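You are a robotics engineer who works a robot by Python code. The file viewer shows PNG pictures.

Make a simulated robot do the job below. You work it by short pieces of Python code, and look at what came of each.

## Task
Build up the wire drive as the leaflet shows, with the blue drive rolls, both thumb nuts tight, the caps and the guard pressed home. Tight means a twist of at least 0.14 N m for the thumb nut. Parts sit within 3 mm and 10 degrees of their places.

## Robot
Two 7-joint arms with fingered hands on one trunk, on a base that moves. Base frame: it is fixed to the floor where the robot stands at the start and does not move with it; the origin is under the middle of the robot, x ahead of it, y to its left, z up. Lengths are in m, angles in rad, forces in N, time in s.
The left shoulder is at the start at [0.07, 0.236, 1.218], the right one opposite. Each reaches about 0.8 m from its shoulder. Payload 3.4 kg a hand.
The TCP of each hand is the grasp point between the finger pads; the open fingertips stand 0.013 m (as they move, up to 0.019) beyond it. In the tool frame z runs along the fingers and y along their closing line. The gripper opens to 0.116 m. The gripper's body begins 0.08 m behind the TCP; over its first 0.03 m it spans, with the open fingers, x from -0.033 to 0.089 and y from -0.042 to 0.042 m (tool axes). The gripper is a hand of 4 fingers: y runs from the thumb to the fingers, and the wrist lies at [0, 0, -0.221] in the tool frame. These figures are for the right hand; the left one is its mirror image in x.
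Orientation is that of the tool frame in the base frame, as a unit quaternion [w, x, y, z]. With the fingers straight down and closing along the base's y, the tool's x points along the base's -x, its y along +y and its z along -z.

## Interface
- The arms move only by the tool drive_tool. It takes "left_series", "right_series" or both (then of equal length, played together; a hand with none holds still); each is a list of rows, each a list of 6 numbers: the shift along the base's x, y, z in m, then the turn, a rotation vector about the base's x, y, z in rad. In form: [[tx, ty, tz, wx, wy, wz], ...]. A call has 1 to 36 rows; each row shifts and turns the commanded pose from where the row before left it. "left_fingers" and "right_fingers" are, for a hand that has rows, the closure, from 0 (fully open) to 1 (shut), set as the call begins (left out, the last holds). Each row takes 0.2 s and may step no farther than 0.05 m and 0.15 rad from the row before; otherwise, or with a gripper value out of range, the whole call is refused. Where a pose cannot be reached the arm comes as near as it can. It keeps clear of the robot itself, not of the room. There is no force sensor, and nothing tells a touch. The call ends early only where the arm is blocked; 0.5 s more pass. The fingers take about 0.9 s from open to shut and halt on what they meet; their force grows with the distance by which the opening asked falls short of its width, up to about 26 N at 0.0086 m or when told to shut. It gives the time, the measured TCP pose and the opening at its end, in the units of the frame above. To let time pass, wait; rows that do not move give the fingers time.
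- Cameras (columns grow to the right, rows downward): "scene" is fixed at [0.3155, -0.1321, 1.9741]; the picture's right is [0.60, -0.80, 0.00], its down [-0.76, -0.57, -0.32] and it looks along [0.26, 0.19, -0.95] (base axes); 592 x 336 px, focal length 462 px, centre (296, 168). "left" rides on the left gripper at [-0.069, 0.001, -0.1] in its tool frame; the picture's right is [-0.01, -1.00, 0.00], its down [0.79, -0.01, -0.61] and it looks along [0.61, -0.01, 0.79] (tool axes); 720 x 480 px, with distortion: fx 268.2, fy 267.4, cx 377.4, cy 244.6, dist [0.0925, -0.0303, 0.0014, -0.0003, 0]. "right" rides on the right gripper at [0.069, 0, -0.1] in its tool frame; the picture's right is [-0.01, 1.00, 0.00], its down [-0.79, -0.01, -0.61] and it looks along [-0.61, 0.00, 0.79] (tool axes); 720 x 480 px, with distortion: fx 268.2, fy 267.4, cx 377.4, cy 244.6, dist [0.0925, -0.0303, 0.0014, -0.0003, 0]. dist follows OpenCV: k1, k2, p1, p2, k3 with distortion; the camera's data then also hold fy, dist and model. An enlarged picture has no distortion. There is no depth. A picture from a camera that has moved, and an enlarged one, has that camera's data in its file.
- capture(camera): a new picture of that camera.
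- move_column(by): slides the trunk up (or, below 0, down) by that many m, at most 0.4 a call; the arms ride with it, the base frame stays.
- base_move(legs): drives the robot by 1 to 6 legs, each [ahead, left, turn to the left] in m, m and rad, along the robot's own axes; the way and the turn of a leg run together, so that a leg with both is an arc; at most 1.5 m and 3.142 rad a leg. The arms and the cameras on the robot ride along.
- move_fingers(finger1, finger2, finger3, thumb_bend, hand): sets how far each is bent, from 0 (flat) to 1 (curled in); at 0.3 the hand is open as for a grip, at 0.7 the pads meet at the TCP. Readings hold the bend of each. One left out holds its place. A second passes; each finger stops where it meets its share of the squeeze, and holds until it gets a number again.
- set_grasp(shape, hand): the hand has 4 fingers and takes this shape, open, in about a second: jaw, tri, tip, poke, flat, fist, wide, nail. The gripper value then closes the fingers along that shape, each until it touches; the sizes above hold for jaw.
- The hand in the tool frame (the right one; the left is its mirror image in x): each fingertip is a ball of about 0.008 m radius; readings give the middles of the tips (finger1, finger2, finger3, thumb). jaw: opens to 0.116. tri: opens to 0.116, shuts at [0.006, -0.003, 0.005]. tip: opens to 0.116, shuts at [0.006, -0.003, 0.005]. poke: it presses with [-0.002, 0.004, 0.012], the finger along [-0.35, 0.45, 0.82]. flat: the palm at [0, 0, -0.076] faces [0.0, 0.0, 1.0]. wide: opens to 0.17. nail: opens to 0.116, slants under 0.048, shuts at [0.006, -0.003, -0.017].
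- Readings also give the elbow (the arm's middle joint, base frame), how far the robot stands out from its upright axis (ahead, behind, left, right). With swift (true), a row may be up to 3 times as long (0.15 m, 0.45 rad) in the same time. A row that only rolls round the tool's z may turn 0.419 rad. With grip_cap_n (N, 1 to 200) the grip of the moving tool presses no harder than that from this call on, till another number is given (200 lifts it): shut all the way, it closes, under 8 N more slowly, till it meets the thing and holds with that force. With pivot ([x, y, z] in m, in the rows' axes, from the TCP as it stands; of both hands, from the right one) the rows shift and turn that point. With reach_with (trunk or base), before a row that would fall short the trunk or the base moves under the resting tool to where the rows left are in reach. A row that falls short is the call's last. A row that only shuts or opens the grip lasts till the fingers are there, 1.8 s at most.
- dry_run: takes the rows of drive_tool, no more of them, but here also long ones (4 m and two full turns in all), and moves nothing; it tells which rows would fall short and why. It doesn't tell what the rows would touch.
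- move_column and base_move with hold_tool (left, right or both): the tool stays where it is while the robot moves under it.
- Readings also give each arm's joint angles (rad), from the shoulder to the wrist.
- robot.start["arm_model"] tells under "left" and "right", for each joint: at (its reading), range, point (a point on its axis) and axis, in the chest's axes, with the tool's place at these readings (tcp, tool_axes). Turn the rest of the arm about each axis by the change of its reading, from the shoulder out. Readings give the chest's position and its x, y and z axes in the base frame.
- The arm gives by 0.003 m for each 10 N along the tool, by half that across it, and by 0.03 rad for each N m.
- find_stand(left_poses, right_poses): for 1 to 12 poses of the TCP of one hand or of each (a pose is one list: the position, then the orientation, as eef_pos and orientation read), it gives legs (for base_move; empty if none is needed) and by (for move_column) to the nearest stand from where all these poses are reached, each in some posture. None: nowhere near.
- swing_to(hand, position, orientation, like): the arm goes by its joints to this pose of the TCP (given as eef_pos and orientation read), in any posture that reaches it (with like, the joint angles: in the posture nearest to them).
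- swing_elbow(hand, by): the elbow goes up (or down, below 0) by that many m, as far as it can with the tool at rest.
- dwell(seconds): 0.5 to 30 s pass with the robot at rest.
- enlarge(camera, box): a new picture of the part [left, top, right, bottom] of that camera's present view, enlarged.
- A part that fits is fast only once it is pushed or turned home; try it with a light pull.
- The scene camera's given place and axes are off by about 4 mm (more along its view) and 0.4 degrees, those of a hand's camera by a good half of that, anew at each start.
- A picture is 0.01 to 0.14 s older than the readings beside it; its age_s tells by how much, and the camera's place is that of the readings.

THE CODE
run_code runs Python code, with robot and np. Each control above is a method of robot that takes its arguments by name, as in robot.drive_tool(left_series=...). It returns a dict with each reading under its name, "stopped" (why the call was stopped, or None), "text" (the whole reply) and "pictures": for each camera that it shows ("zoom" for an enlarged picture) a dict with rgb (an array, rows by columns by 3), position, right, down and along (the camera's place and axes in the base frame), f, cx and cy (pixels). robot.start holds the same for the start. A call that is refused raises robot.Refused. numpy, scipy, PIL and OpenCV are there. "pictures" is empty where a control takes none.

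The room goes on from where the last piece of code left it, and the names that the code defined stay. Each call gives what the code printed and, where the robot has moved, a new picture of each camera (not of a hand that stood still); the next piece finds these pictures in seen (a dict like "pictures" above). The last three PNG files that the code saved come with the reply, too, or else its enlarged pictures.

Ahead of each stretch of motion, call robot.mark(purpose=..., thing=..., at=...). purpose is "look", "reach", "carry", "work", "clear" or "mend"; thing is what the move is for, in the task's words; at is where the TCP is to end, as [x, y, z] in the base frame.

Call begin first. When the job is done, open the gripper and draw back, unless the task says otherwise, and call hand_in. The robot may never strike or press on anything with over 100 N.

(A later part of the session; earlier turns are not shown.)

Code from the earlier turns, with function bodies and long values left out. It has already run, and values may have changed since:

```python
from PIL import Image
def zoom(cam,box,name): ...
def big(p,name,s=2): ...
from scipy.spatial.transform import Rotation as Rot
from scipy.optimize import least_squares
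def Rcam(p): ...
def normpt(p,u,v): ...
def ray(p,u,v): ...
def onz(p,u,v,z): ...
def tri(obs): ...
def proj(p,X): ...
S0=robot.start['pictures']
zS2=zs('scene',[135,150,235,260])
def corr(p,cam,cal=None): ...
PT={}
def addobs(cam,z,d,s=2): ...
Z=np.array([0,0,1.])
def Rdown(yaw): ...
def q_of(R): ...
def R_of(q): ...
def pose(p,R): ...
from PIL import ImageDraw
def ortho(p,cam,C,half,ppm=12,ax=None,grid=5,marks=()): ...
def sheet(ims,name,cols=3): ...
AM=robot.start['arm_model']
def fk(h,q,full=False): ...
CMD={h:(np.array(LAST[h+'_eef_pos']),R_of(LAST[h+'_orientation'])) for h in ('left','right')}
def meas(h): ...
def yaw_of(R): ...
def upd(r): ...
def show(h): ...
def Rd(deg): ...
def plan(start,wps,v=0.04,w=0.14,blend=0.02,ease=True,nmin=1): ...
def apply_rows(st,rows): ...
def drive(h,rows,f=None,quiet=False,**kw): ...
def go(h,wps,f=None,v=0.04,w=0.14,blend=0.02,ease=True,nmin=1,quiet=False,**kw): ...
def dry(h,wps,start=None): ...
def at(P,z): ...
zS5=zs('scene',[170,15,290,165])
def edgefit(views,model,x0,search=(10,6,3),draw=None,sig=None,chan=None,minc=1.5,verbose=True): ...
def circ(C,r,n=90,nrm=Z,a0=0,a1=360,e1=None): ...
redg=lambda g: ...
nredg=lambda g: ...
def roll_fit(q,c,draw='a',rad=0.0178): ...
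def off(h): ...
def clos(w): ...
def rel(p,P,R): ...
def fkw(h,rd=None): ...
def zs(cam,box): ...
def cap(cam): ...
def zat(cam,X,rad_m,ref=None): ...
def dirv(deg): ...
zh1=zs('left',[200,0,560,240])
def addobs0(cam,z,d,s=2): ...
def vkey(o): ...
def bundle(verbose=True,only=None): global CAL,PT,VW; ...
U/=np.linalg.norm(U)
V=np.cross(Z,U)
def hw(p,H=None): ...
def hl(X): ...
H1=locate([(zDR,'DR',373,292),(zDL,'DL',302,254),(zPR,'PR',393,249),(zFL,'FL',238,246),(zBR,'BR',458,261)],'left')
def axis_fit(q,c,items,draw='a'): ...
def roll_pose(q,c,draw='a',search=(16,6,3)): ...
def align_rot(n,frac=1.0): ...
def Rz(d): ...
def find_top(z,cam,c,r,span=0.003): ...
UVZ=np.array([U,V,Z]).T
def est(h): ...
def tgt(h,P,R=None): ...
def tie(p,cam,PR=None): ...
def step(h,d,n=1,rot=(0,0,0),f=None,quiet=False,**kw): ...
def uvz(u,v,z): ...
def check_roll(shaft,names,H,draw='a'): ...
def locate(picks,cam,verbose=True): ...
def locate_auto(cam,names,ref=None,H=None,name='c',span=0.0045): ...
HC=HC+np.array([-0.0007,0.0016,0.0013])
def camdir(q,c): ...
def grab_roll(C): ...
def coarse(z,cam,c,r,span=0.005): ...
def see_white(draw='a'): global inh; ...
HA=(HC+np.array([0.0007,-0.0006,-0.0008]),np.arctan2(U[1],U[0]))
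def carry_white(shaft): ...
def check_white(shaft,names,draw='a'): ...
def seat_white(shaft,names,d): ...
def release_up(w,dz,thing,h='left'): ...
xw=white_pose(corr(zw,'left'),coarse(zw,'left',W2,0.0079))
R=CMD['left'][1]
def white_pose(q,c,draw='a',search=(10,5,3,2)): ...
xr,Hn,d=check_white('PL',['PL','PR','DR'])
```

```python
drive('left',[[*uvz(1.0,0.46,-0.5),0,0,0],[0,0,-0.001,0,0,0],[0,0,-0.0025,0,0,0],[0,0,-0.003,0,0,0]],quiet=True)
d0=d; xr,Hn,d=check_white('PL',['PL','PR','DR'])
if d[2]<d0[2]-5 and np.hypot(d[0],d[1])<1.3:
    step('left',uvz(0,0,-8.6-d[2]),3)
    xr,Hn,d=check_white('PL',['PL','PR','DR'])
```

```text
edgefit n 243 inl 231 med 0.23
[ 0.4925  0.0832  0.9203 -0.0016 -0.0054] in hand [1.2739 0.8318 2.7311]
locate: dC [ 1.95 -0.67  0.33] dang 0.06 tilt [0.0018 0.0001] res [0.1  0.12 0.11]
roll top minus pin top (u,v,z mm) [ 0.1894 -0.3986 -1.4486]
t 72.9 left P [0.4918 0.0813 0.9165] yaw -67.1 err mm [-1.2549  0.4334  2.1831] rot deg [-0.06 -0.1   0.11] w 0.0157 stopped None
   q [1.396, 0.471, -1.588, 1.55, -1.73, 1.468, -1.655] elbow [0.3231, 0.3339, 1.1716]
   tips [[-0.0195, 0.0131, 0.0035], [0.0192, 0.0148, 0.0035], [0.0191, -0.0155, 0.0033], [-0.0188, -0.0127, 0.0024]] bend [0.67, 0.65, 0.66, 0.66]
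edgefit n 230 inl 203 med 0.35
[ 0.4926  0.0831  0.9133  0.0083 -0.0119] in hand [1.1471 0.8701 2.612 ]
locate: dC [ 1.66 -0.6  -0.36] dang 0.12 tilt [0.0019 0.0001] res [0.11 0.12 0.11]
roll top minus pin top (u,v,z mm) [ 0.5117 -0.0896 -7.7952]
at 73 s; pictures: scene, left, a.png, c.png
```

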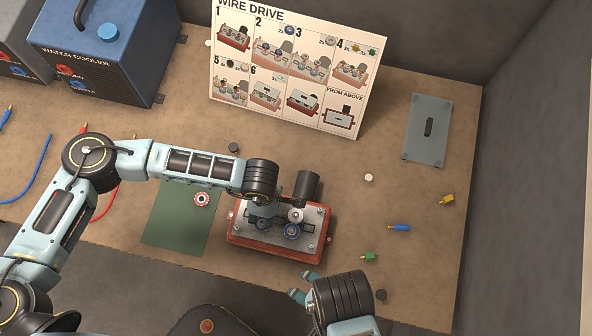

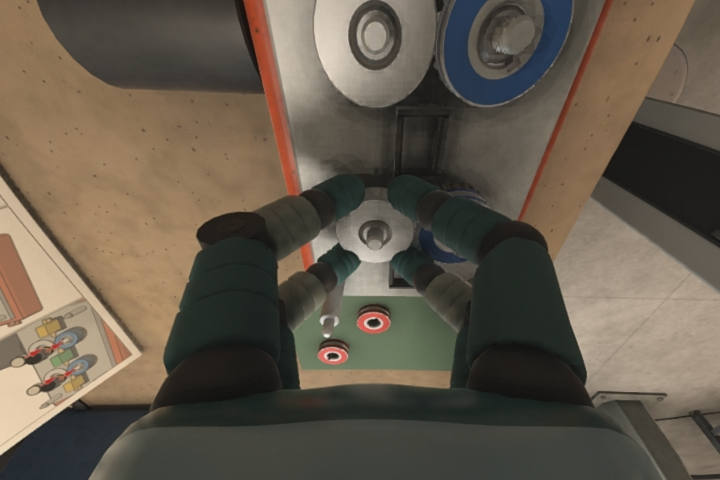

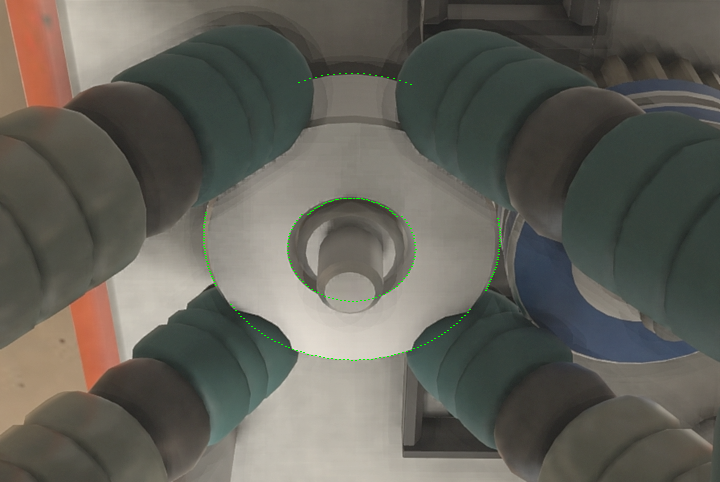

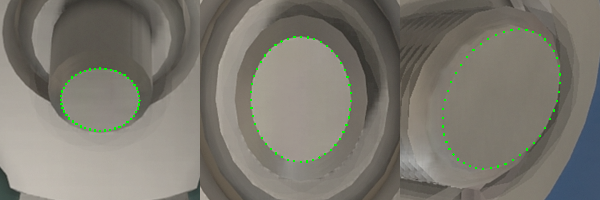

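```python
qs=corr(zS2,'scene')
Y1c=np.array([onz(qs,u/2,v/2,0.8472) for u,v in ((43,87),(72,81),(82,125),(52,131))]); print(Y1c,Y1c.mean(0))
ax=(Y1c[0]+Y1c[1]-Y1c[2]-Y1c[3])/2; print(np.linalg.norm(ax),np.degrees(np.arctan2(ax[1],ax[0])))
zy=zat('scene',Y1c.mean(0),0.04)
sheet([ortho(zS2,'scene',Y1c.mean(0),30,10,ax=(np.array([0,-1.,0]),np.array([1.,0,0]))),ortho(zy,'scene',Y1c.mean(0),30,10,ax=(np.array([0,-1.,0]),np.array([1.,0,0])))],'a')
zh1t=dict(zh1)
sheet([ortho(zh1t,'left',hw((0,0,-33.5),H1),18,22,grid=2),ortho(zh1t,'left',hw((72,0,-33.5),H1),18,22,grid=2)],'b')
for a,b in (('g_nf','g_of'),('g_nn','g_on'),('g_nf','g_nn'),('g_of','g_on')): print(a,b,np.linalg.norm(PT[a]-PT[b]))
print({k:PT[k] for k in PT if k[0] in 'gyNCGHT'})
sc=corr(S0['scene'],'scene')
def uv_(X): return np.array([X@U,X@V,X[2]])
qs5=corr(zS5,'scene')
for n,(u,v,zz) in {'cap2':(496,125,0.829),'leafBL':(499,374,0.82),'leafBR':(1156,561,0.82),'coolerFR':(232,420,0.82),'coolerBR':(378,50,0.82),'back':(440,45,0.82)}.items():
    X=onz(qs5,u/2,v/2,zz); print(n,X,uv_(X))
```

```text
[[0.3293 0.5201 0.8472]
 [0.3386 0.5123 0.8472]
 [0.327  0.495  0.8472]
 [0.3175 0.5031 0.8472]] [0.3281 0.5076 0.8472]
0.020754105519840298 55.717615129369285
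g_nf g_of 0.020699732452475642
g_nn g_on 0.021299920111098453
g_nf g_nn 0.013012213183403076
g_of g_on 0.012473098528975397
{'C1': array([ 0.7314, -0.0637,  0.8251]), 'G_fl': array([ 1.0047, -0.0255,  0.8393]), 'G_fr': array([ 1.0469, -0.1263,  0.84  ]), 'G_nl': array([ 0.8213, -0.1021,  0.8397]), 'G_nr': array([ 0.863 , -0.2033,  0.8397]), 'H_fl': array([ 0.9536, -0.0994,  0.8591]), 'H_fr': array([ 0.9589, -0.1108,  0.8595]), 'H_nl': array([ 0.9103, -0.1178,  0.8589]), 'H_nr': array([ 0.9148, -0.1292,  0.8588]), 'N1': array([0.5817, 0.2681, 0.8407]), 'N2': array([ 0.5013, -0.2506,  0.8434]), 'T_fr': array([ 1.1533, -0.1706,  0.8154]), 'g_nf': array([ 0.5581, -0.1663,  0.8471]), 'g_nn': array([ 0.5482, -0.1746,  0.8473]), 'g_of': array([ 0.5717, -0.182 ,  0.8474]), 'g_on': array([ 0.5625, -0.1904,  0.8467]), 'g_tip': array([ 0.5447, -0.1609,  0.8321]), 'y2_nl': array([ 0.7947, -0.2471,  0.8457]), 'y2_nr': array([ 0.7891, -0.2588,  0.8448]), 'y2_ol': array([ 0.8104, -0.2567,  0.8484]), 'y2_or': array([ 0.8046, -0.2682,  0.848 ]), 'y2_tip': array([ 0.7807, -0.247 ,  0.83  ])}
cap2 [0.7921 0.5339 0.829 ] [-0.185   0.9372  0.829 ]
leafBL [0.6589 0.4205 0.82  ] [-0.1321  0.7704  0.82  ]
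leafBR [0.8    0.0227 0.82  ] [0.2893 0.7463 0.82  ]
coolerFR [0.536  0.5314 0.82  ] [-0.282   0.7002  0.82  ]
coolerBR [0.7934 0.6387 0.82  ] [-0.2811  0.9789  0.82  ]
back [0.8209 0.6086 0.82  ] [-0.2427  0.9926  0.82  ]
at 73 s; pictures: a.png, b.png
```

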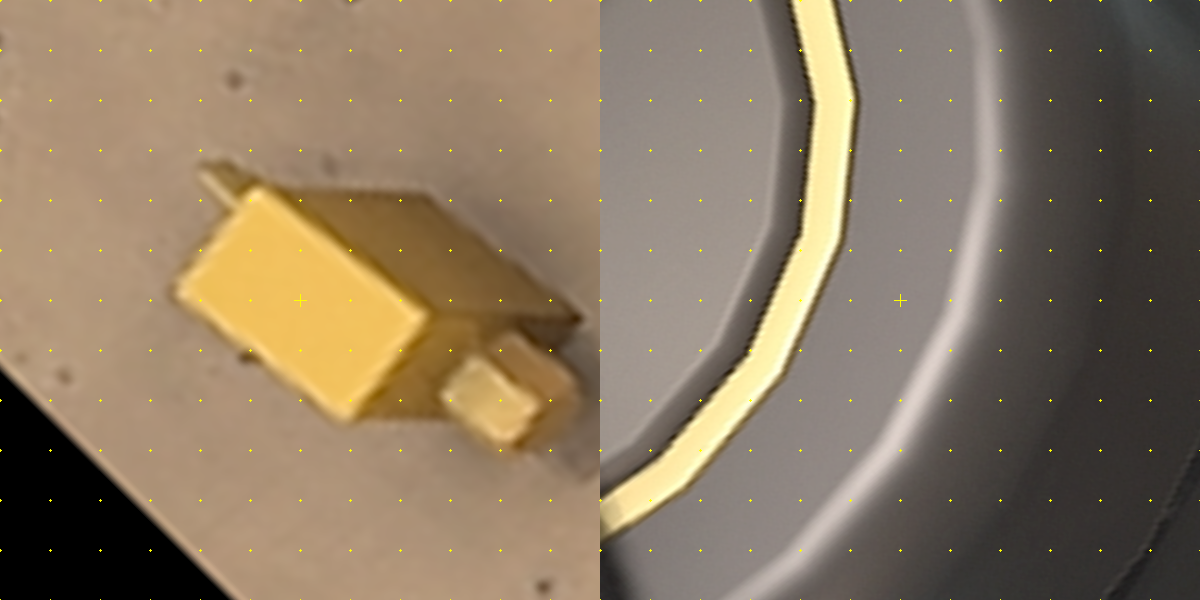

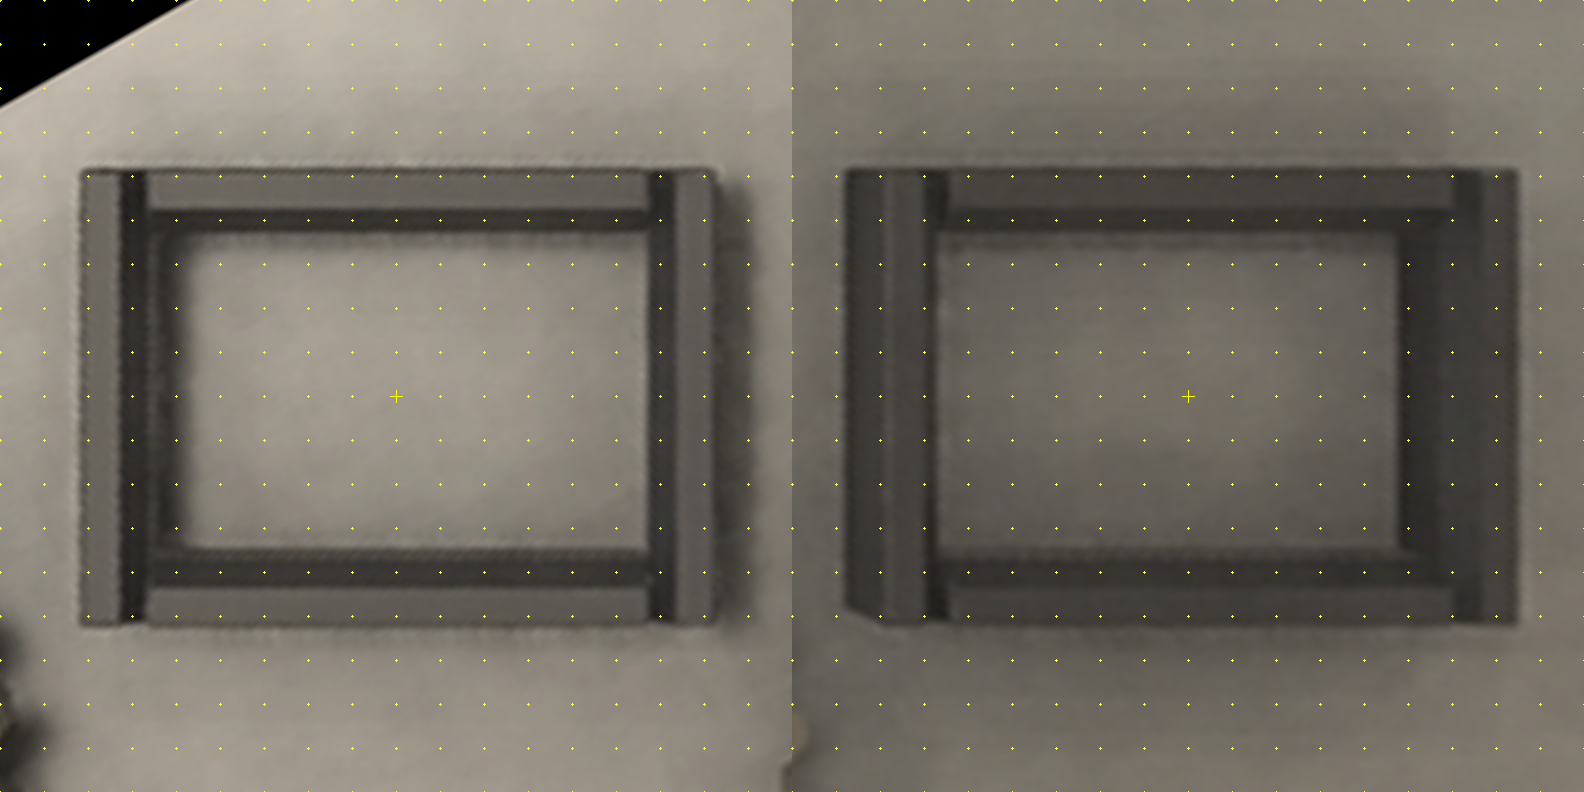

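```python
Y1=Y1c.mean(0)
R1=Rd(53); t=tgt('left',at(Y1,0.877)-R1.apply([-0.019,0,0]),R1)
dry('left',[(at(CMD['left'][0],0.985),CMD['left'][1]),(at(t[0],0.96),R1),t,(at(t[0],0.845),R1)])
release_up(0.025,0.05,'second pressure roll')
robot.mark(purpose='reach',thing='yellow wire guide',at=[float(v) for v in at(t[0],0.846)])
P0,R0=CMD['left']
go('left',[(at(P0,0.985)+[-0.005,0.012,0],R0),(at(t[0],0.96)+[0.01,-0.03,0],R1),t],f=clos(0.032),blend=0.04)
pl=cap('left'); zy=zat('left',Y1-[0,0,0.012],0.032,pl); big(zy,'a',1.5)
big(zat('scene',hw((0,0,-20)),0.06),'b',1.5)
```

```text
every row is in reach
left fingertips at the last pose, as now bent (base frame): [[0.317, 0.515, 0.842], [0.293, 0.486, 0.842], [0.317, 0.468, 0.842], [0.337, 0.499, 0.843]]
t 80.8 left P [0.3184 0.4929 0.8743] yaw 53.0 err mm [ 0.9297  1.2421 -1.1   ] rot deg [ 0.05  0.15 -0.02] w 0.0318 stopped None
   q [1.255, 1.791, -1.681, 1.941, -1.663, 1.157, -0.482] elbow [0.0369, 0.5119, 1.2204]
   tips [[-0.0191, 0.0242, 0.0049], [0.0184, 0.0243, 0.0047], [0.0193, -0.0233, 0.0044], [-0.0193, -0.0235, 0.005]] bend [0.59, 0.59, 0.59, 0.59]
at 81 s; pictures: scene, left, a.png, b.png
```

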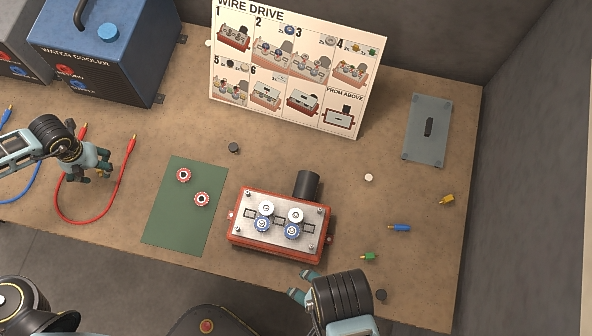

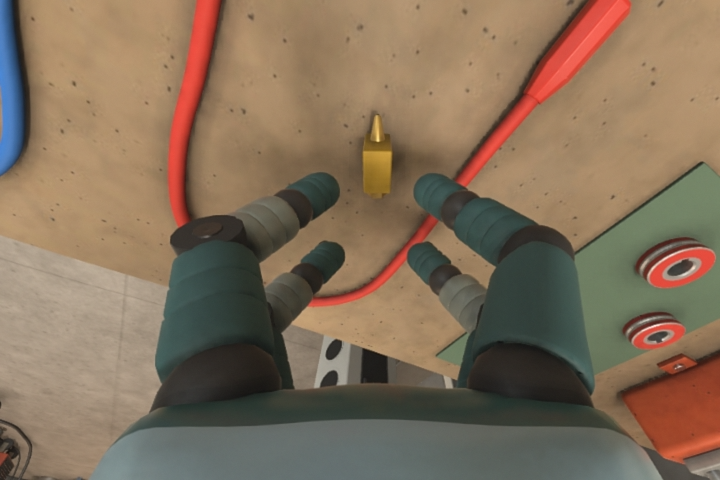

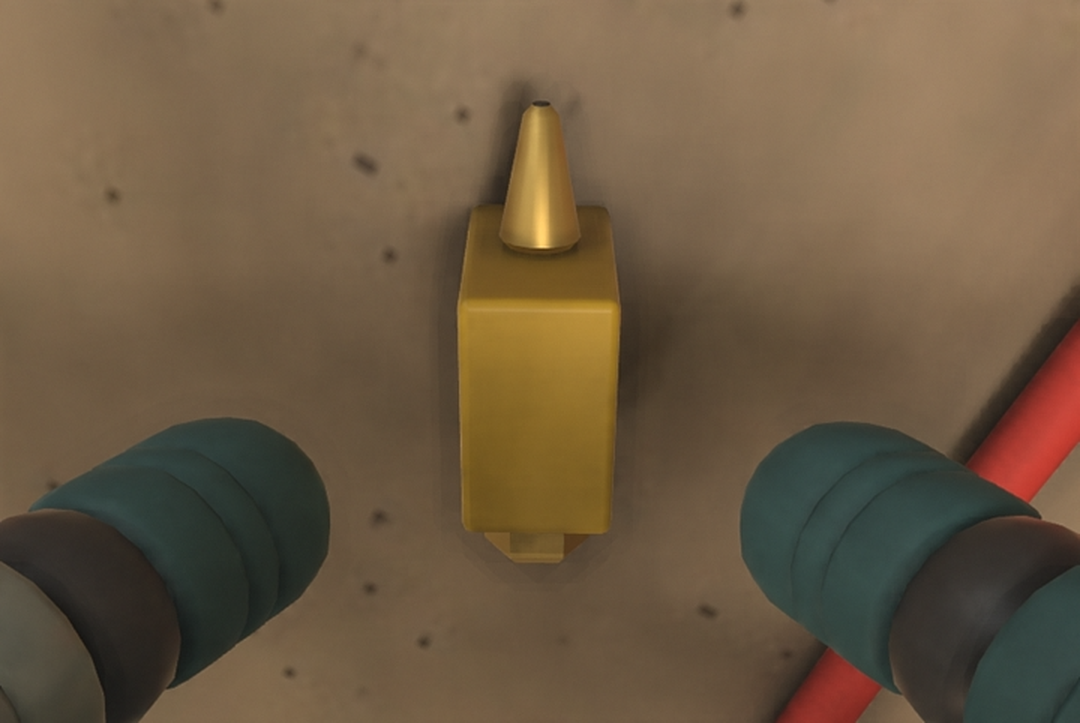

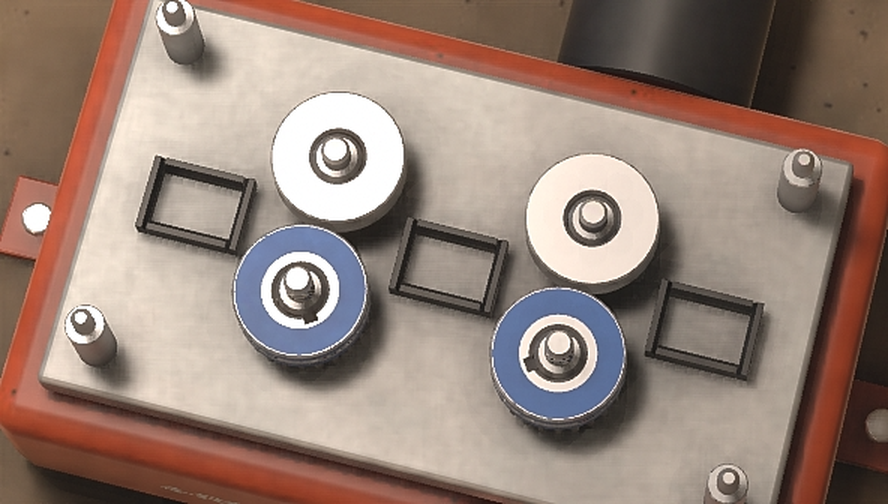

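```python
GD=dict(L=0.022,W=0.014,H=0.028,r=0.0007,nz=0.015,nx=0.025)
def gR(x): return Rot.from_euler('ZYX',[x[3],x[4],x[5]])
def guide_model(x,q,G=None,n=24):
    G=G or GD; Rg=gR(x); C=np.array(x[:3]); a,b,h,r=G['L']/2-G['r'],G['W']/2-G['r'],G['H'],G['r']
    cam=Rg.inv().apply(q['position']-C); mid=np.array([0,0,-h/2]); half=np.array([a,b,h/2-r])
    out=[]
    for ax in range(3):
        o=[i for i in range(3) if i!=ax]
        for s0 in (-1,1):
            for s1 in (-1,1):
                c=mid.copy(); c[o[0]]+=s0*half[o[0]]; c[o[1]]+=s1*half[o[1]]
                key=(ax,s0,s1)
                if key not in guide_model.keys: continue
                d=cam-c; d[ax]=0; d/=np.linalg.norm(d); nn=np.zeros(3); nn[o[0]],nn[o[1]]=-d[o[1]],d[o[0]]
                if nn[o[0]]*s0+nn[o[1]]*s1<0: nn=-nn
                P=np.tile(c+r*nn,(n,1)); P[:,ax]+=np.linspace(-1,1,n)*(half[ax]-0.0003)
                out.append((C+Rg.apply(P),0))
    return out
def sil_keys(x,q,G=None):
    G=G or GD; Rg=gR(x); cam=Rg.inv().apply(q['position']-np.array(x[:3]))+[0,0,G['H']/2]; half=np.array([G['L'],G['W'],G['H']])/2; keys=[]
    for ax in range(3):
        o=[i for i in range(3) if i!=ax]
        for s0 in (-1,1):
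            for s1 in (-1,1):
                if (s0*cam[o[0]]>half[o[0]])!=(s1*cam[o[1]]>half[o[1]]): keys.append((ax,s0,s1))
    return keys
yel=lambda g: np.abs(g[...,0]+g[...,1]*0.5-1.8*g[...,2])+0.3*np.linalg.norm(g,axis=-1)
qy=corr(zy,'left'); x0=np.r_[onz(qy,539/1.5,420/1.5,0.848),np.radians(53),0,0]
guide_model.keys=sil_keys(x0,qy); print(guide_model.keys)
def m(x): return [(p,yel) for p,_ in guide_model(np.r_[x[:4],0,0],qy,dict(GD,H=x[4],L=x[5]))]
x=edgefit([qy],m,[*x0[:4],0.028,0.022],search=(10,5,2),draw='a',sig=[1,1,1,1,1,1]); print(x,np.degrees(x[3]))
x=edgefit([qy],m,[*x0[:4],0.028,0.022],search=(10,5,2),draw='a',sig=[1,1,1,1,1,1e-6]); print(x,np.degrees(x[3]))
o,d=ray(qy,541/1.5,103/1.5); Rg=gR(np.r_[x[:4],0,0]); ol=Rg.inv().apply(o-x[:3]); dl=Rg.inv().apply(d)
for zz in (-0.013,-0.014,-0.015): print((ol+dl*(zz-ol[2])/dl[2])*1000)
print((PT['g_tip']-(PT['g_nf']+PT['g_nn']+PT['g_of']+PT['g_on'])/4)*1000)
```

```text
[(0, -1, 1), (0, 1, 1), (1, -1, 1), (1, 1, -1), (2, 1, -1), (2, 1, 1)]
edgefit n 135 inl 134 med 0.11
[0.327  0.5066 0.8484 0.9205 0.0295 0.0221] 52.7434213993866
edgefit n 135 inl 134 med 0.1
[0.327  0.5066 0.8485 0.9206 0.0298 0.022 ] 52.747659302675864
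[ 23.928    0.0345 -13.    ]
[ 23.7177   0.0358 -14.    ]
[ 23.5073   0.0371 -15.    ]
[-15.4016  17.3895 -15.0109]
at 81 s; pictures: a.png
```

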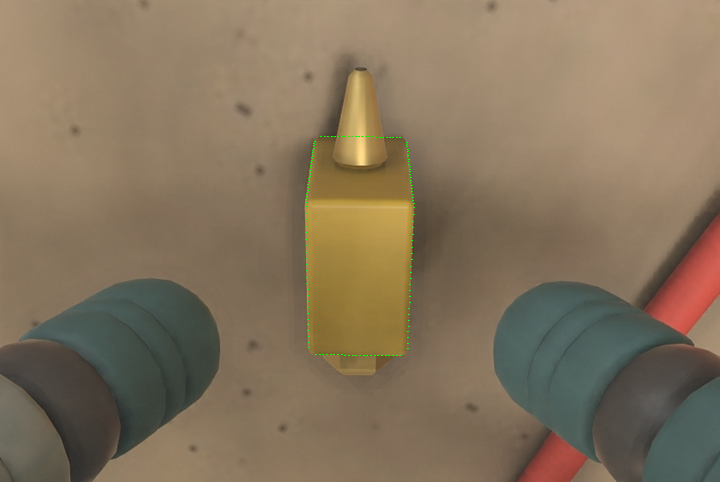

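```python
GD.update(H=0.030,nz=0.015,nx=0.0234)
Y1=x[:3].copy(); R1=Rd(np.degrees(x[3]))
t=tgt('left',Y1-R1.apply([-0.019,0.0004,-0.0045]),R1)
go('left',[t],v=0.009,quiet=True)
drive('left',[[0]*6],f=clos(0.006),grip_cap_n=15)
pl=cap('left'); zy=zat('left',Y1-[0,0,0.012],0.03,pl); big(zy,'b',1.5)
def guide_pose(z,cam,x0,draw='a',col=None,search=(10,5,2),sig=(1,1,1,1,0.05,0.05)):
    q=corr(z,cam); guide_model.keys=sil_keys(x0,q)
    x=edgefit([q],lambda x:[(p,col or yel) for p,_ in guide_model(x,q)],x0,search=search,draw=draw,sig=sig)
    print('guide top',x[:3],'yaw,pitch,roll',np.degrees(x[3:]).round(2)); return x
xg=guide_pose(zy,'left',np.r_[x[:4],0,0])
P,R=zy['tcp']; print(R.inv().apply(xg[:3]-P)*1000)
```

```text
t 83.6 left P [0.3181 0.4894 0.8433] yaw 53.0 err mm [ 1.4471 -1.0551  0.9077] rot deg [0.05 0.15 0.23] w 0.0118 stopped None
   q [1.204, 1.737, -1.731, 1.902, -1.693, 1.058, -0.456] elbow [0.0523, 0.5093, 1.2203]
   tips [[-0.019, 0.0118, 0.0039], [0.0196, 0.0047, 0.0006], [0.0199, -0.0063, 0.0013], [-0.019, -0.0121, 0.0044]] bend [0.68, 0.72, 0.72, 0.66]
edgefit n 133 inl 132 med 0.12
guide top [0.3285 0.5081 0.8491] yaw,pitch,roll [53.09  1.23  0.38]
[-21.0522   0.1245  -5.1358]
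at 84 s; pictures: scene, left, b.png, a.png
```

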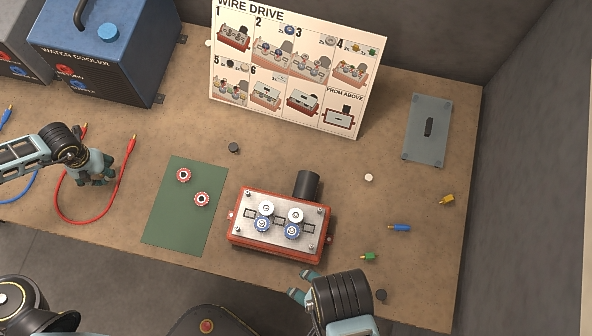

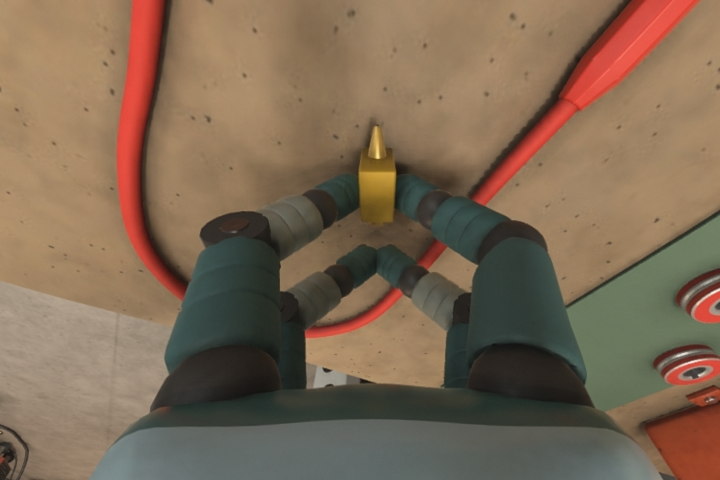

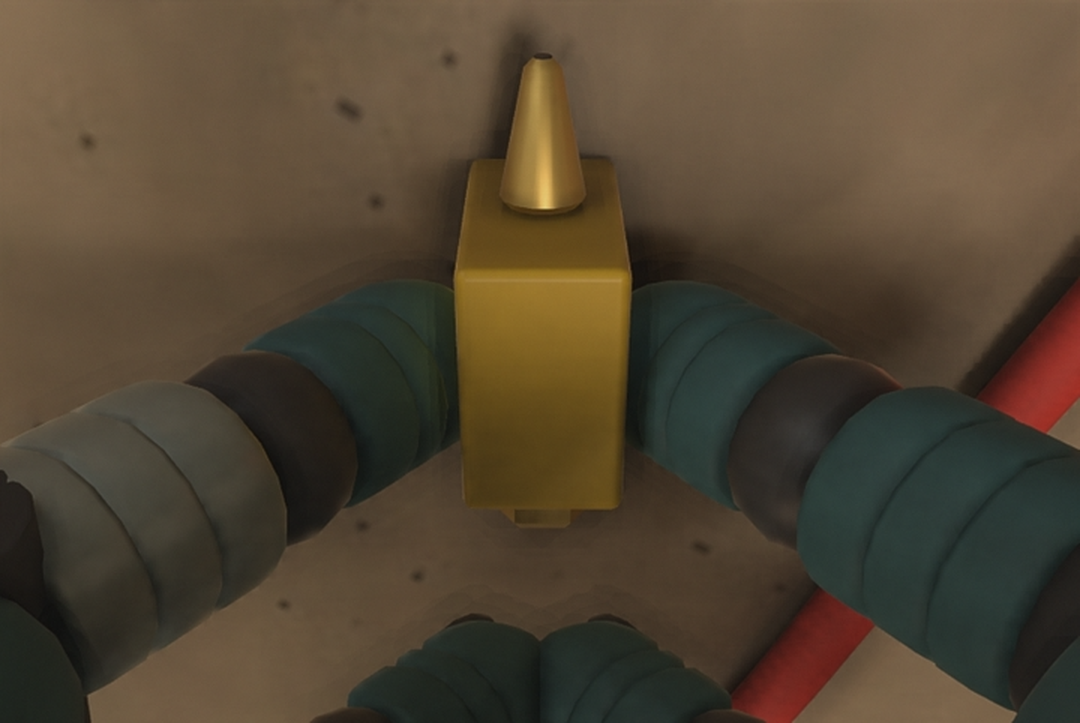

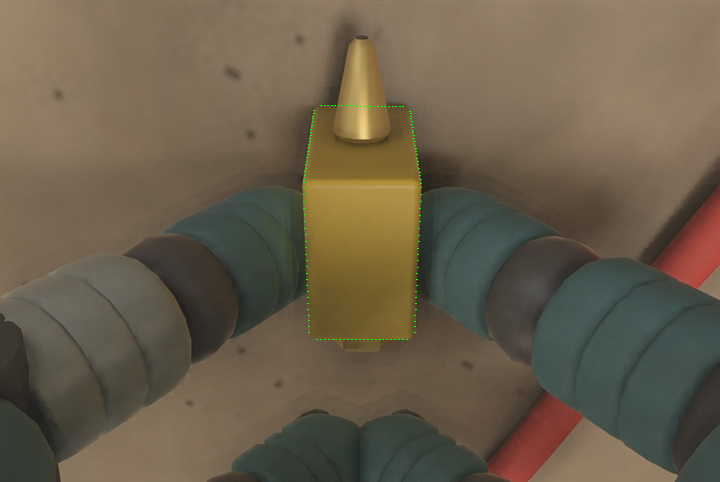

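```python
def in_hand(x,z):
    P,R=z['tcp']; return R.inv().apply(x[:3]-P),R.inv()*gR(x)
def from_hand(h,g):
    P,R=est(h); return np.r_[P+R.apply(g[0]),(R*g[1]).as_euler('ZYX')]
gh=in_hand(xg,zy)
angU=np.degrees(np.arctan2(U[1],U[0]))
Rn=Rz(angU-np.degrees(xg[3]))*CMD['left'][1]
top=hw((-72,0,1.0),HA)
robot.mark(purpose='carry',thing='yellow wire guide',at=[float(v) for v in hw((-91,0,-15))])
t=tgt('left',top-Rn.apply(gh[0]),Rn); P0,R0=CMD['left']
rows=plan(CMD['left'],[(P0+[0,0,0.012],R0)],v=0.012,ease=False)
rows+=plan(apply_rows(CMD['left'],rows),[(at(P0,0.93)+[0.005,-0.02,0],Rz(-15)*R0),(at(t[0],0.99)+[-0.02,0.05,0],Rn),(at(t[0],0.985),Rn),(t[0]+[0,0,0.018],Rn)],blend=0.025)
rows+=plan(apply_rows(CMD['left'],rows),[t],v=0.007,ease=False)
drive('left',rows)
pl=cap('left'); x0=from_hand('left',gh); zy=zat('left',x0[:3]-[0,0,0.018],0.03,pl); big(zy,'b',1.5)
xg=guide_pose(zy,'left',x0); gh=in_hand(xg,zy); print(gh[0]*1000)
Hn,pk=locate_auto('left',['PL','DL','PR','DR','BL','FL'],pl,HA)
def guide_err(xg,u0,Hn):
    b=xg[:3]+gR(xg).apply([0,0,-GD['H']]); e=(b-hw((u0,0,-33.5),Hn))@UVZ*1000
    ya=(np.degrees(xg[3]-Hn[1])+90)%180-90
    print('bottom minus frame top (u,v,z mm)',e,'yaw err',round(ya,2)); return e,ya
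e,ya=guide_err(xg,-72,Hn)
```

```text
t 89.7 left P [0.4523 0.1292 0.929 ] yaw -67.4 err mm [-0.4899  1.2237  2.678 ] rot deg [ 0.29 -0.19  0.11] w 0.0118 stopped None
   q [1.428, 0.7, -1.597, 1.826, -1.712, 1.484, -1.614] elbow [0.2958, 0.3895, 1.1823]
   tips [[-0.019, 0.0118, 0.0039], [0.0196, 0.0047, 0.0006], [0.0199, -0.0063, 0.0013], [-0.019, -0.0121, 0.0044]] bend [0.68, 0.72, 0.72, 0.66]
edgefit n 132 inl 131 med 0.11
guide top [0.4605 0.1091 0.9333] yaw,pitch,roll [-67.15   1.51  -0.2 ]
[-21.4152   0.3199  -5.3735]
dropped DL
locate: dC [-0.84 -1.95  4.84] dang -0.66 tilt [-0.0034  0.0014] res [0.71 0.76 0.64]
bottom minus frame top (u,v,z mm) [-1.0762  1.1971 -0.9072] yaw err 0.7
at 90 s; pictures: scene, left, b.png, a.png, c.png
```

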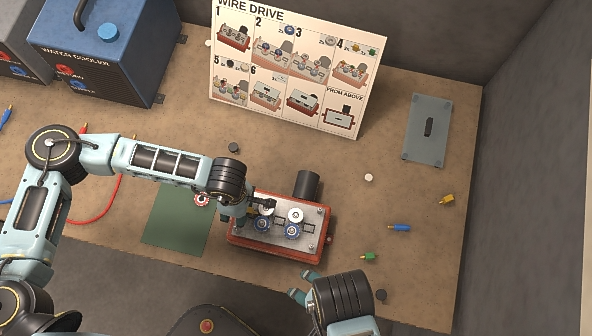

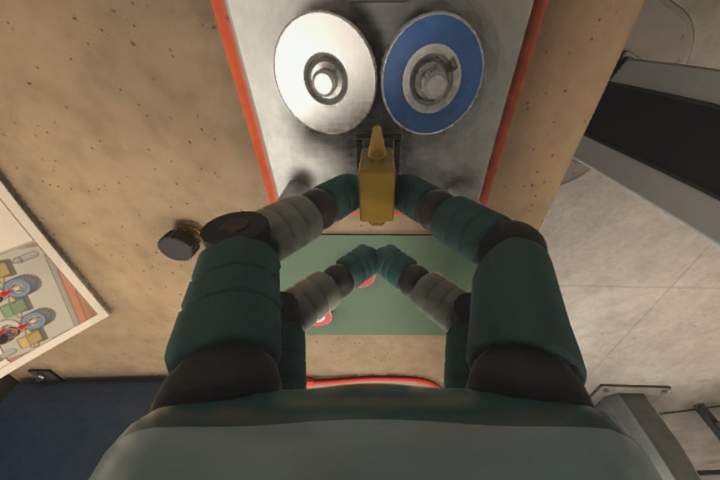

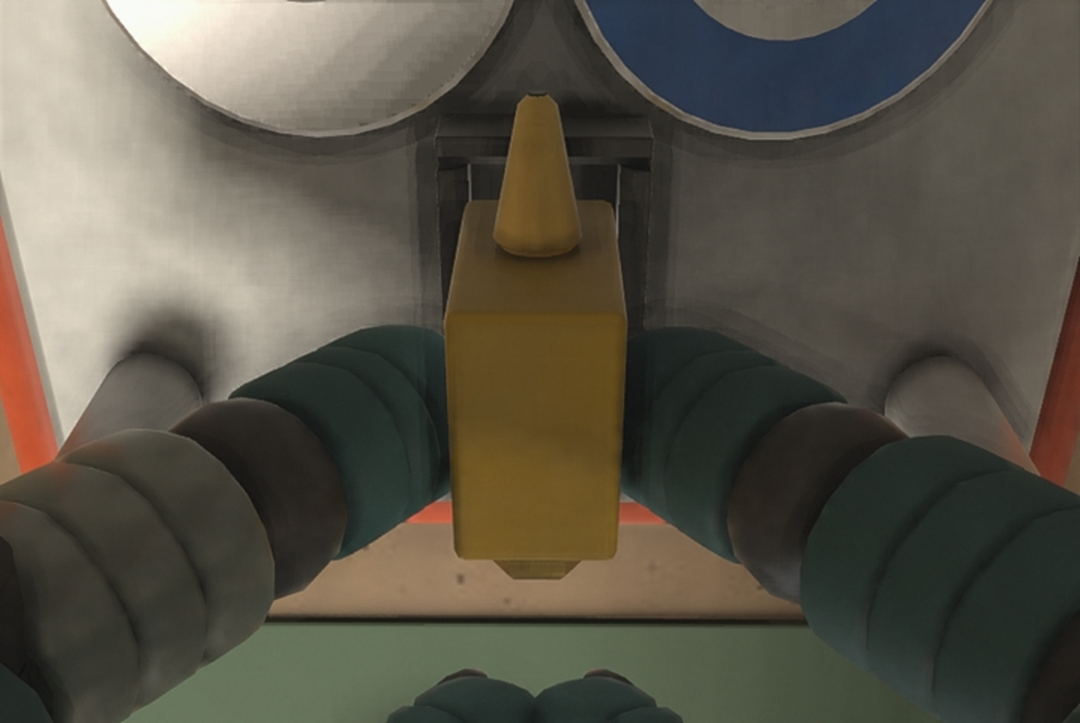

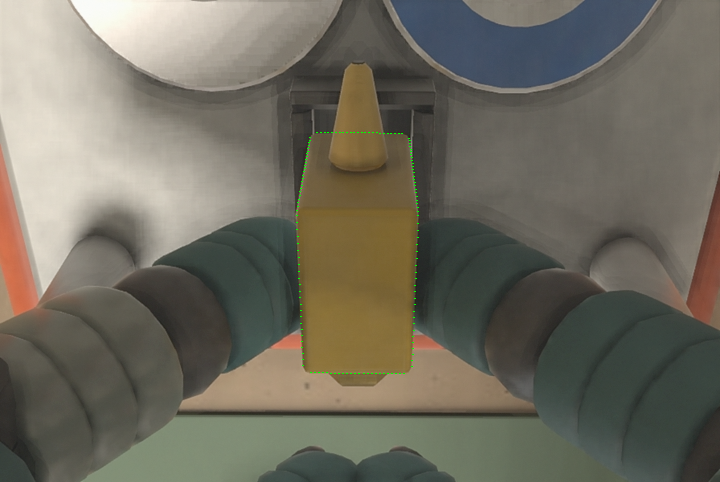

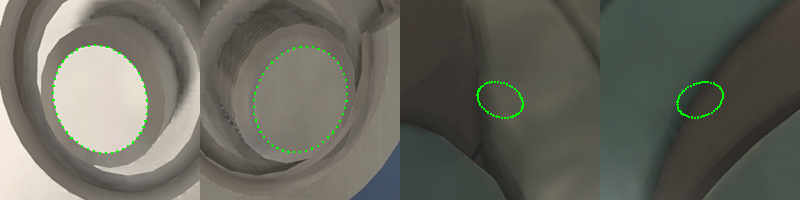

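```python
Hn=locate(pk[:2],'left'); e,ya=guide_err(xg,-72,Hn)
def overlay(z,cam,lines,name,s=2):
    q=corr(z,cam); I=Image.fromarray(np.clip(255*(z['rgb']/255.)**0.6,0,255).astype(np.uint8)); I=I.resize((I.width*s,I.height*s),Image.LANCZOS); D=ImageDraw.Draw(I)
    for L_ in lines:
        for u,v in proj(q,L_)*s: D.ellipse([u-.7,v-.7,u+.7,v+.7],fill=(0,255,0))
    I.save(name+'.png')
def rect(u0,a,b,zz,H):
    P=[(u0-a,-b),(u0+a,-b),(u0+a,b),(u0-a,b),(u0-a,-b)]
    return np.vstack([np.linspace(hw((*P[i],zz),H),hw((*P[i+1],zz),H),30) for i in range(4)])
overlay(zy,'left',[rect(-72,14.4,10.4,-33.5,Hn),rect(-72,11.4,7.4,-34.8,Hn)],'a')
```

```text
locate: dC [ 0.71 -1.28 -1.67] dang 0.08 tilt [ 0. -0.] res [0.02 0.02]
bottom minus frame top (u,v,z mm) [-1.0545  0.441   5.6022] yaw err -0.04
at 90 s; pictures: a.png
```

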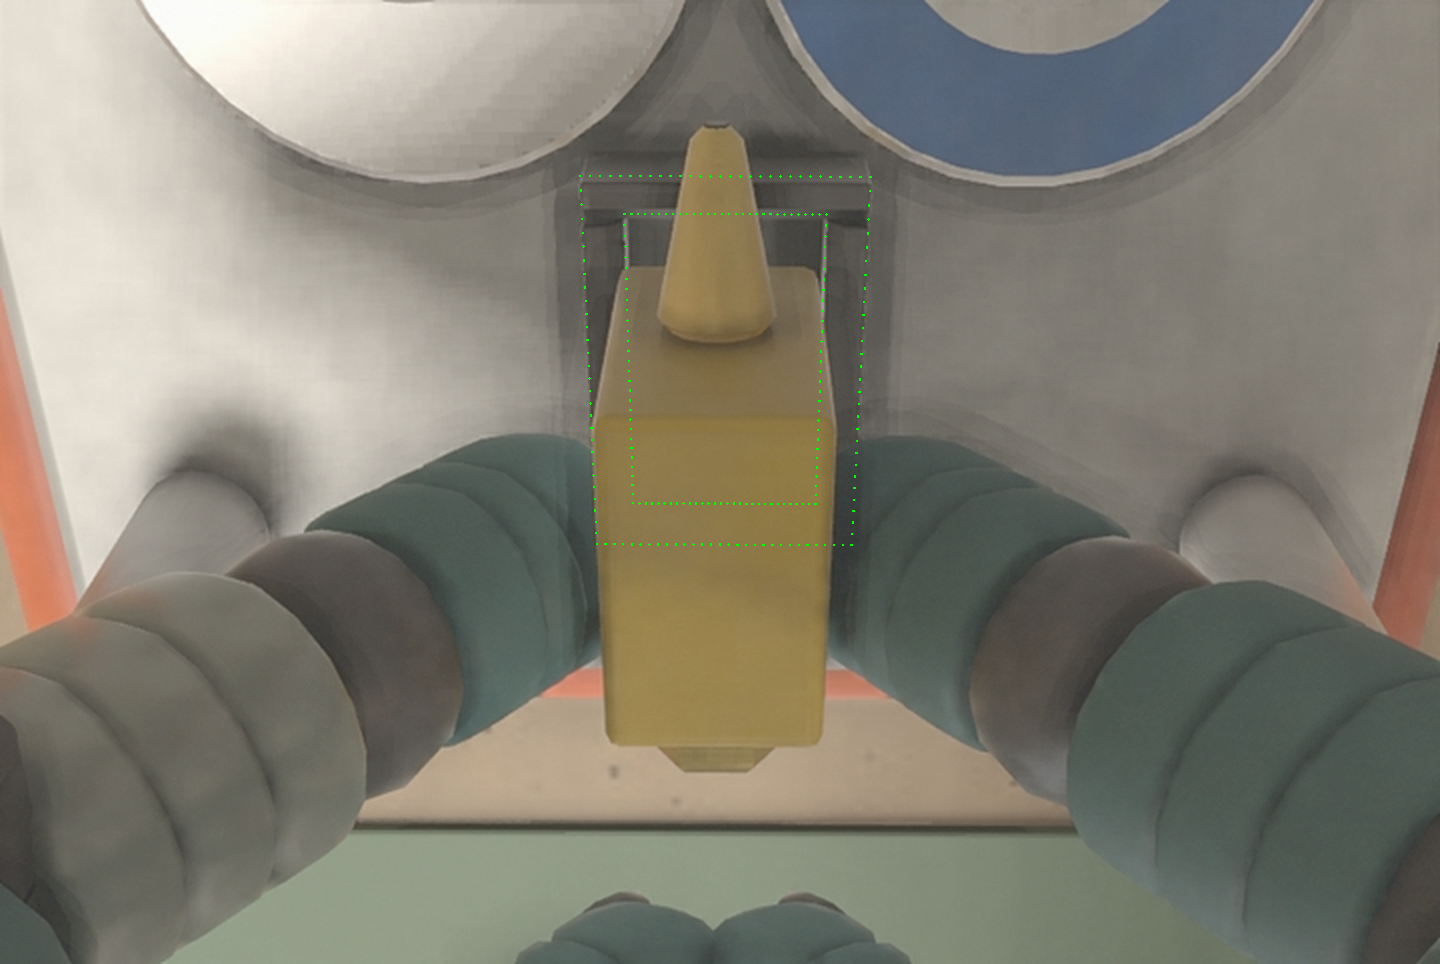

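```python
def check_guide(h,u0,names,col=None,H=None):
    global gh
    pl=cap(h); x0=from_hand(h,gh); z=zat(h,x0[:3]-[0,0,0.018],0.03,pl)
    xg=guide_pose(z,h,x0,col=col); gh=in_hand(xg,z); print('in hand',gh[0]*1000)
    Hn,pk=locate_auto(h,names,pl,H or HA)
    e,ya=guide_err(xg,u0,Hn); return xg,Hn,e,ya,z
drive('left',[[*uvz(0.75,-0.44,-2.5),0,0,0],[0,0,-0.003,0,0,0],[0,0,-0.002,0,0,0],[0,0,-0.002,0,0,0]],quiet=True)
xg,Hn,e,ya,zy=check_guide('left',-72,['PL','DL'])
if e[2]<-2.3:
    step('left',uvz(0,0,-7.8-e[2]),2)
    xg,Hn,e,ya,zy=check_guide('left',-72,['PL','DL'])
big(zy,'b',1.5)
```

```text
edgefit n 132 inl 127 med 0.15
guide top [0.4606 0.108  0.924 ] yaw,pitch,roll [-67.01   4.25  -0.27]
in hand [-21.7393   0.4116  -5.6284]
locate: dC [ 0.76 -0.19 -0.95] dang 0.08 tilt [ 0.0001 -0.    ] res [0.02 0.02]
bottom minus frame top (u,v,z mm) [-0.4174 -0.4296 -4.3129] yaw err 0.1
t 91.9 left P [0.4519 0.1282 0.9164] yaw -67.3 err mm [-0.7751  1.0857  3.0651] rot deg [ 0.13 -0.22  0.21] w 0.0119 stopped None
   q [1.407, 0.691, -1.611, 1.819, -1.735, 1.463, -1.609] elbow [0.2948, 0.388, 1.1744]
   tips [[-0.019, 0.0118, 0.0039], [0.0196, 0.0047, 0.0006], [0.0199, -0.0063, 0.0013], [-0.0197, -0.0117, 0.0028]] bend [0.68, 0.72, 0.72, 0.66]
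edgefit n 132 inl 127 med 0.14
guide top [0.4606 0.1083 0.9208] yaw,pitch,roll [-67.05   3.36  -0.03]
in hand [-21.4501   0.5034  -5.8747]
locate: dC [ 1.27 -0.56 -2.75] dang 0.07 tilt [ 0. -0.] res [0.01 0.02]
bottom minus frame top (u,v,z mm) [-0.7938 -0.5218 -5.7569] yaw err 0.07
at 92 s; pictures: scene, left, a.png, c.png, b.png
```

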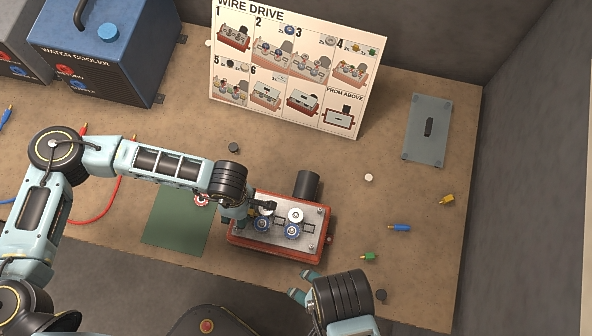

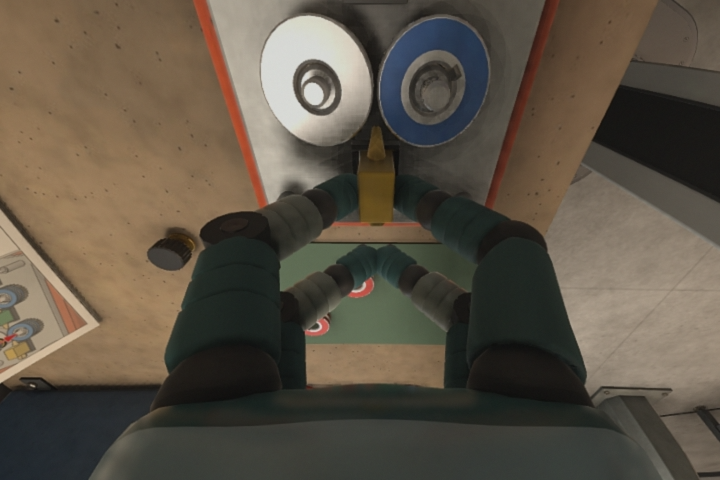

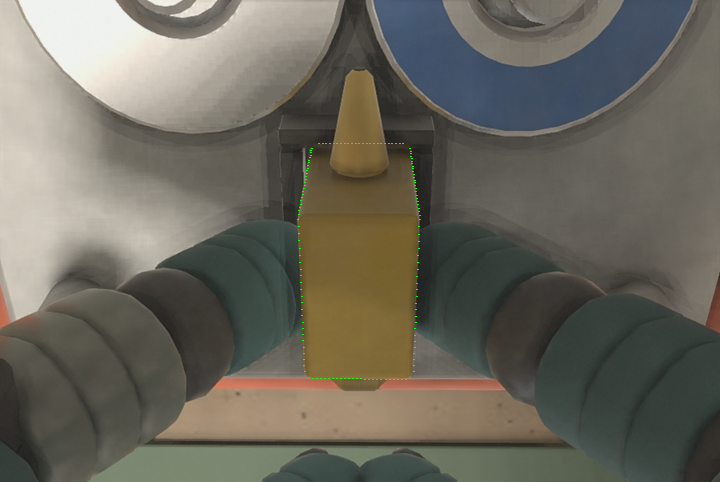

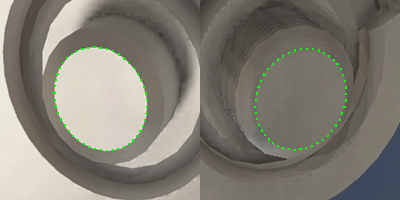

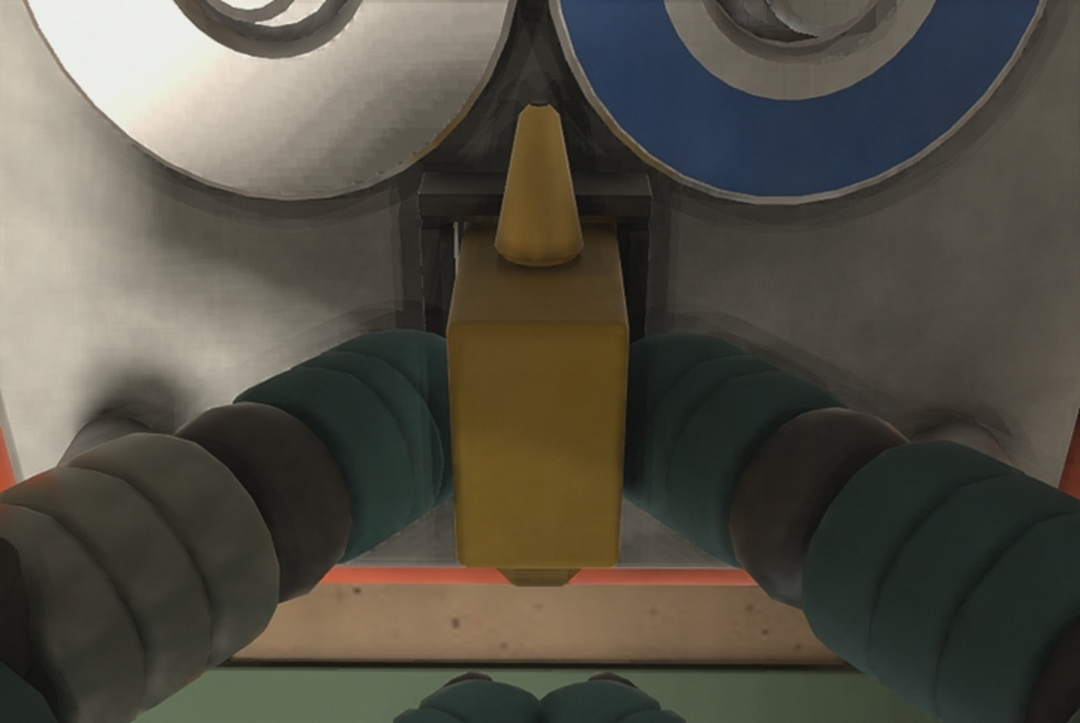

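```python
def ik(h,P,R,q0,base=(0,0,0),cz=1.2175,elbow_w=None):
    """damped least squares from q0; base=(x,y,heading)"""
    Rb=Rot.from_euler('z',base[2]); Pl=Rb.inv().apply(np.array(P)-[base[0],base[1],0])-[0.003,0,cz]+[-0.002,0,0.002]; Rl=(Rb.inv()*R).as_matrix()
    lo,hi=np.array(AM[h]['range']).T; q0=np.clip(np.array(q0,float),lo+0.021,hi-0.021)
    def res(q):
        p,r,pts,_=fk(h,q,True); out=[(p-Pl)*100,Rot.from_matrix(r@Rl.T).as_rotvec()*30,(q-q0)*0.05]
        if elbow_w is not None: out.append([(pts[3][2]-elbow_w)*3])
        return np.concatenate(out)
    s=least_squares(res,q0,bounds=(lo+0.02,hi-0.02)); p,r,pts,_=fk(h,s.x,True)
    W=Rb.apply(pts+[0.003,0,cz])+[base[0],base[1],0]
    return s.x,np.linalg.norm(p-Pl)*1000,np.degrees(Rot.from_matrix(r@Rl.T).magnitude()),W
def stand(u0,v0,hd=22.8): X=u0*U+v0*V; return (X[0],X[1],np.radians(hd))
def tilted(yaw,tilt,toward):
    """hand yawed, its wrist leaning by tilt toward the base direction 'toward'"""
    return Rot.from_rotvec(np.cross(Z,dirv(toward))*np.radians(tilt))*Rd(yaw)
Y2=(PT['y2_nl']+PT['y2_nr']+PT['y2_ol']+PT['y2_or'])/4; GRN=(PT['g_nf']+PT['g_nn']+PT['g_of']+PT['g_on'])/4; GH=(PT['H_nl']+PT['H_nr']+PT['H_fl']+PT['H_fr'])/4
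C2=np.array([0.7921,0.5339,0.829])
for n,X in (('Y2',Y2),('green',GRN),('guard',GH),('C1',PT['C1']),('C2',C2),('N1',PT['N1']),('N2',PT['N2']),('HC',HC),('Tfr',PT['T_fr'])): print(n,X,uv_(X))
qn=[1.4,0.7,-1.6,1.8,-1.7,1.5,-1.0]
def rep(n,h,P,R,b,cz=1.2175,q0=None,ew=None):
    q,ep,er,W=ik(h,P,R,q0 or qn,b,cz,ew); print('%-10s'%n,q.round(2),'err %.1f mm %.1f deg'%(ep,er),'elbow uvz',uv_(W[3]).round(3)); return list(q)
print(fk('right',qn)[0],fk('left',qn)[0])
big(zs('scene',[430,60,530,336]),'a',2)
```

```text
Y2 [ 0.7997 -0.2577  0.8467] [0.5476 0.6372 0.8467]
green [ 0.5601 -0.1783  0.8471] [0.3815 0.4472 0.8471]
guard [ 0.9344 -0.1143  0.8591] [0.4677 0.817  0.8591]
C1 [ 0.7314 -0.0637  0.8251] [0.3423 0.6495 0.8251]
C2 [0.7921 0.5339 0.829 ] [-0.185   0.9371  0.829 ]
N1 [0.5817 0.2681 0.8407] [-0.0216  0.6402  0.8407]
N2 [ 0.5013 -0.2506  0.8434] [0.4253 0.3649 0.8434]
HC [0.4874 0.0436 0.9329] [0.1488 0.4661 0.9329]
Tfr [ 1.1533 -0.1706  0.8154] [0.6044 0.9969 0.8154]
[ 0.4416 -0.137  -0.2958] [ 0.4416  0.1367 -0.2959]
at 92 s; pictures: a.png
```

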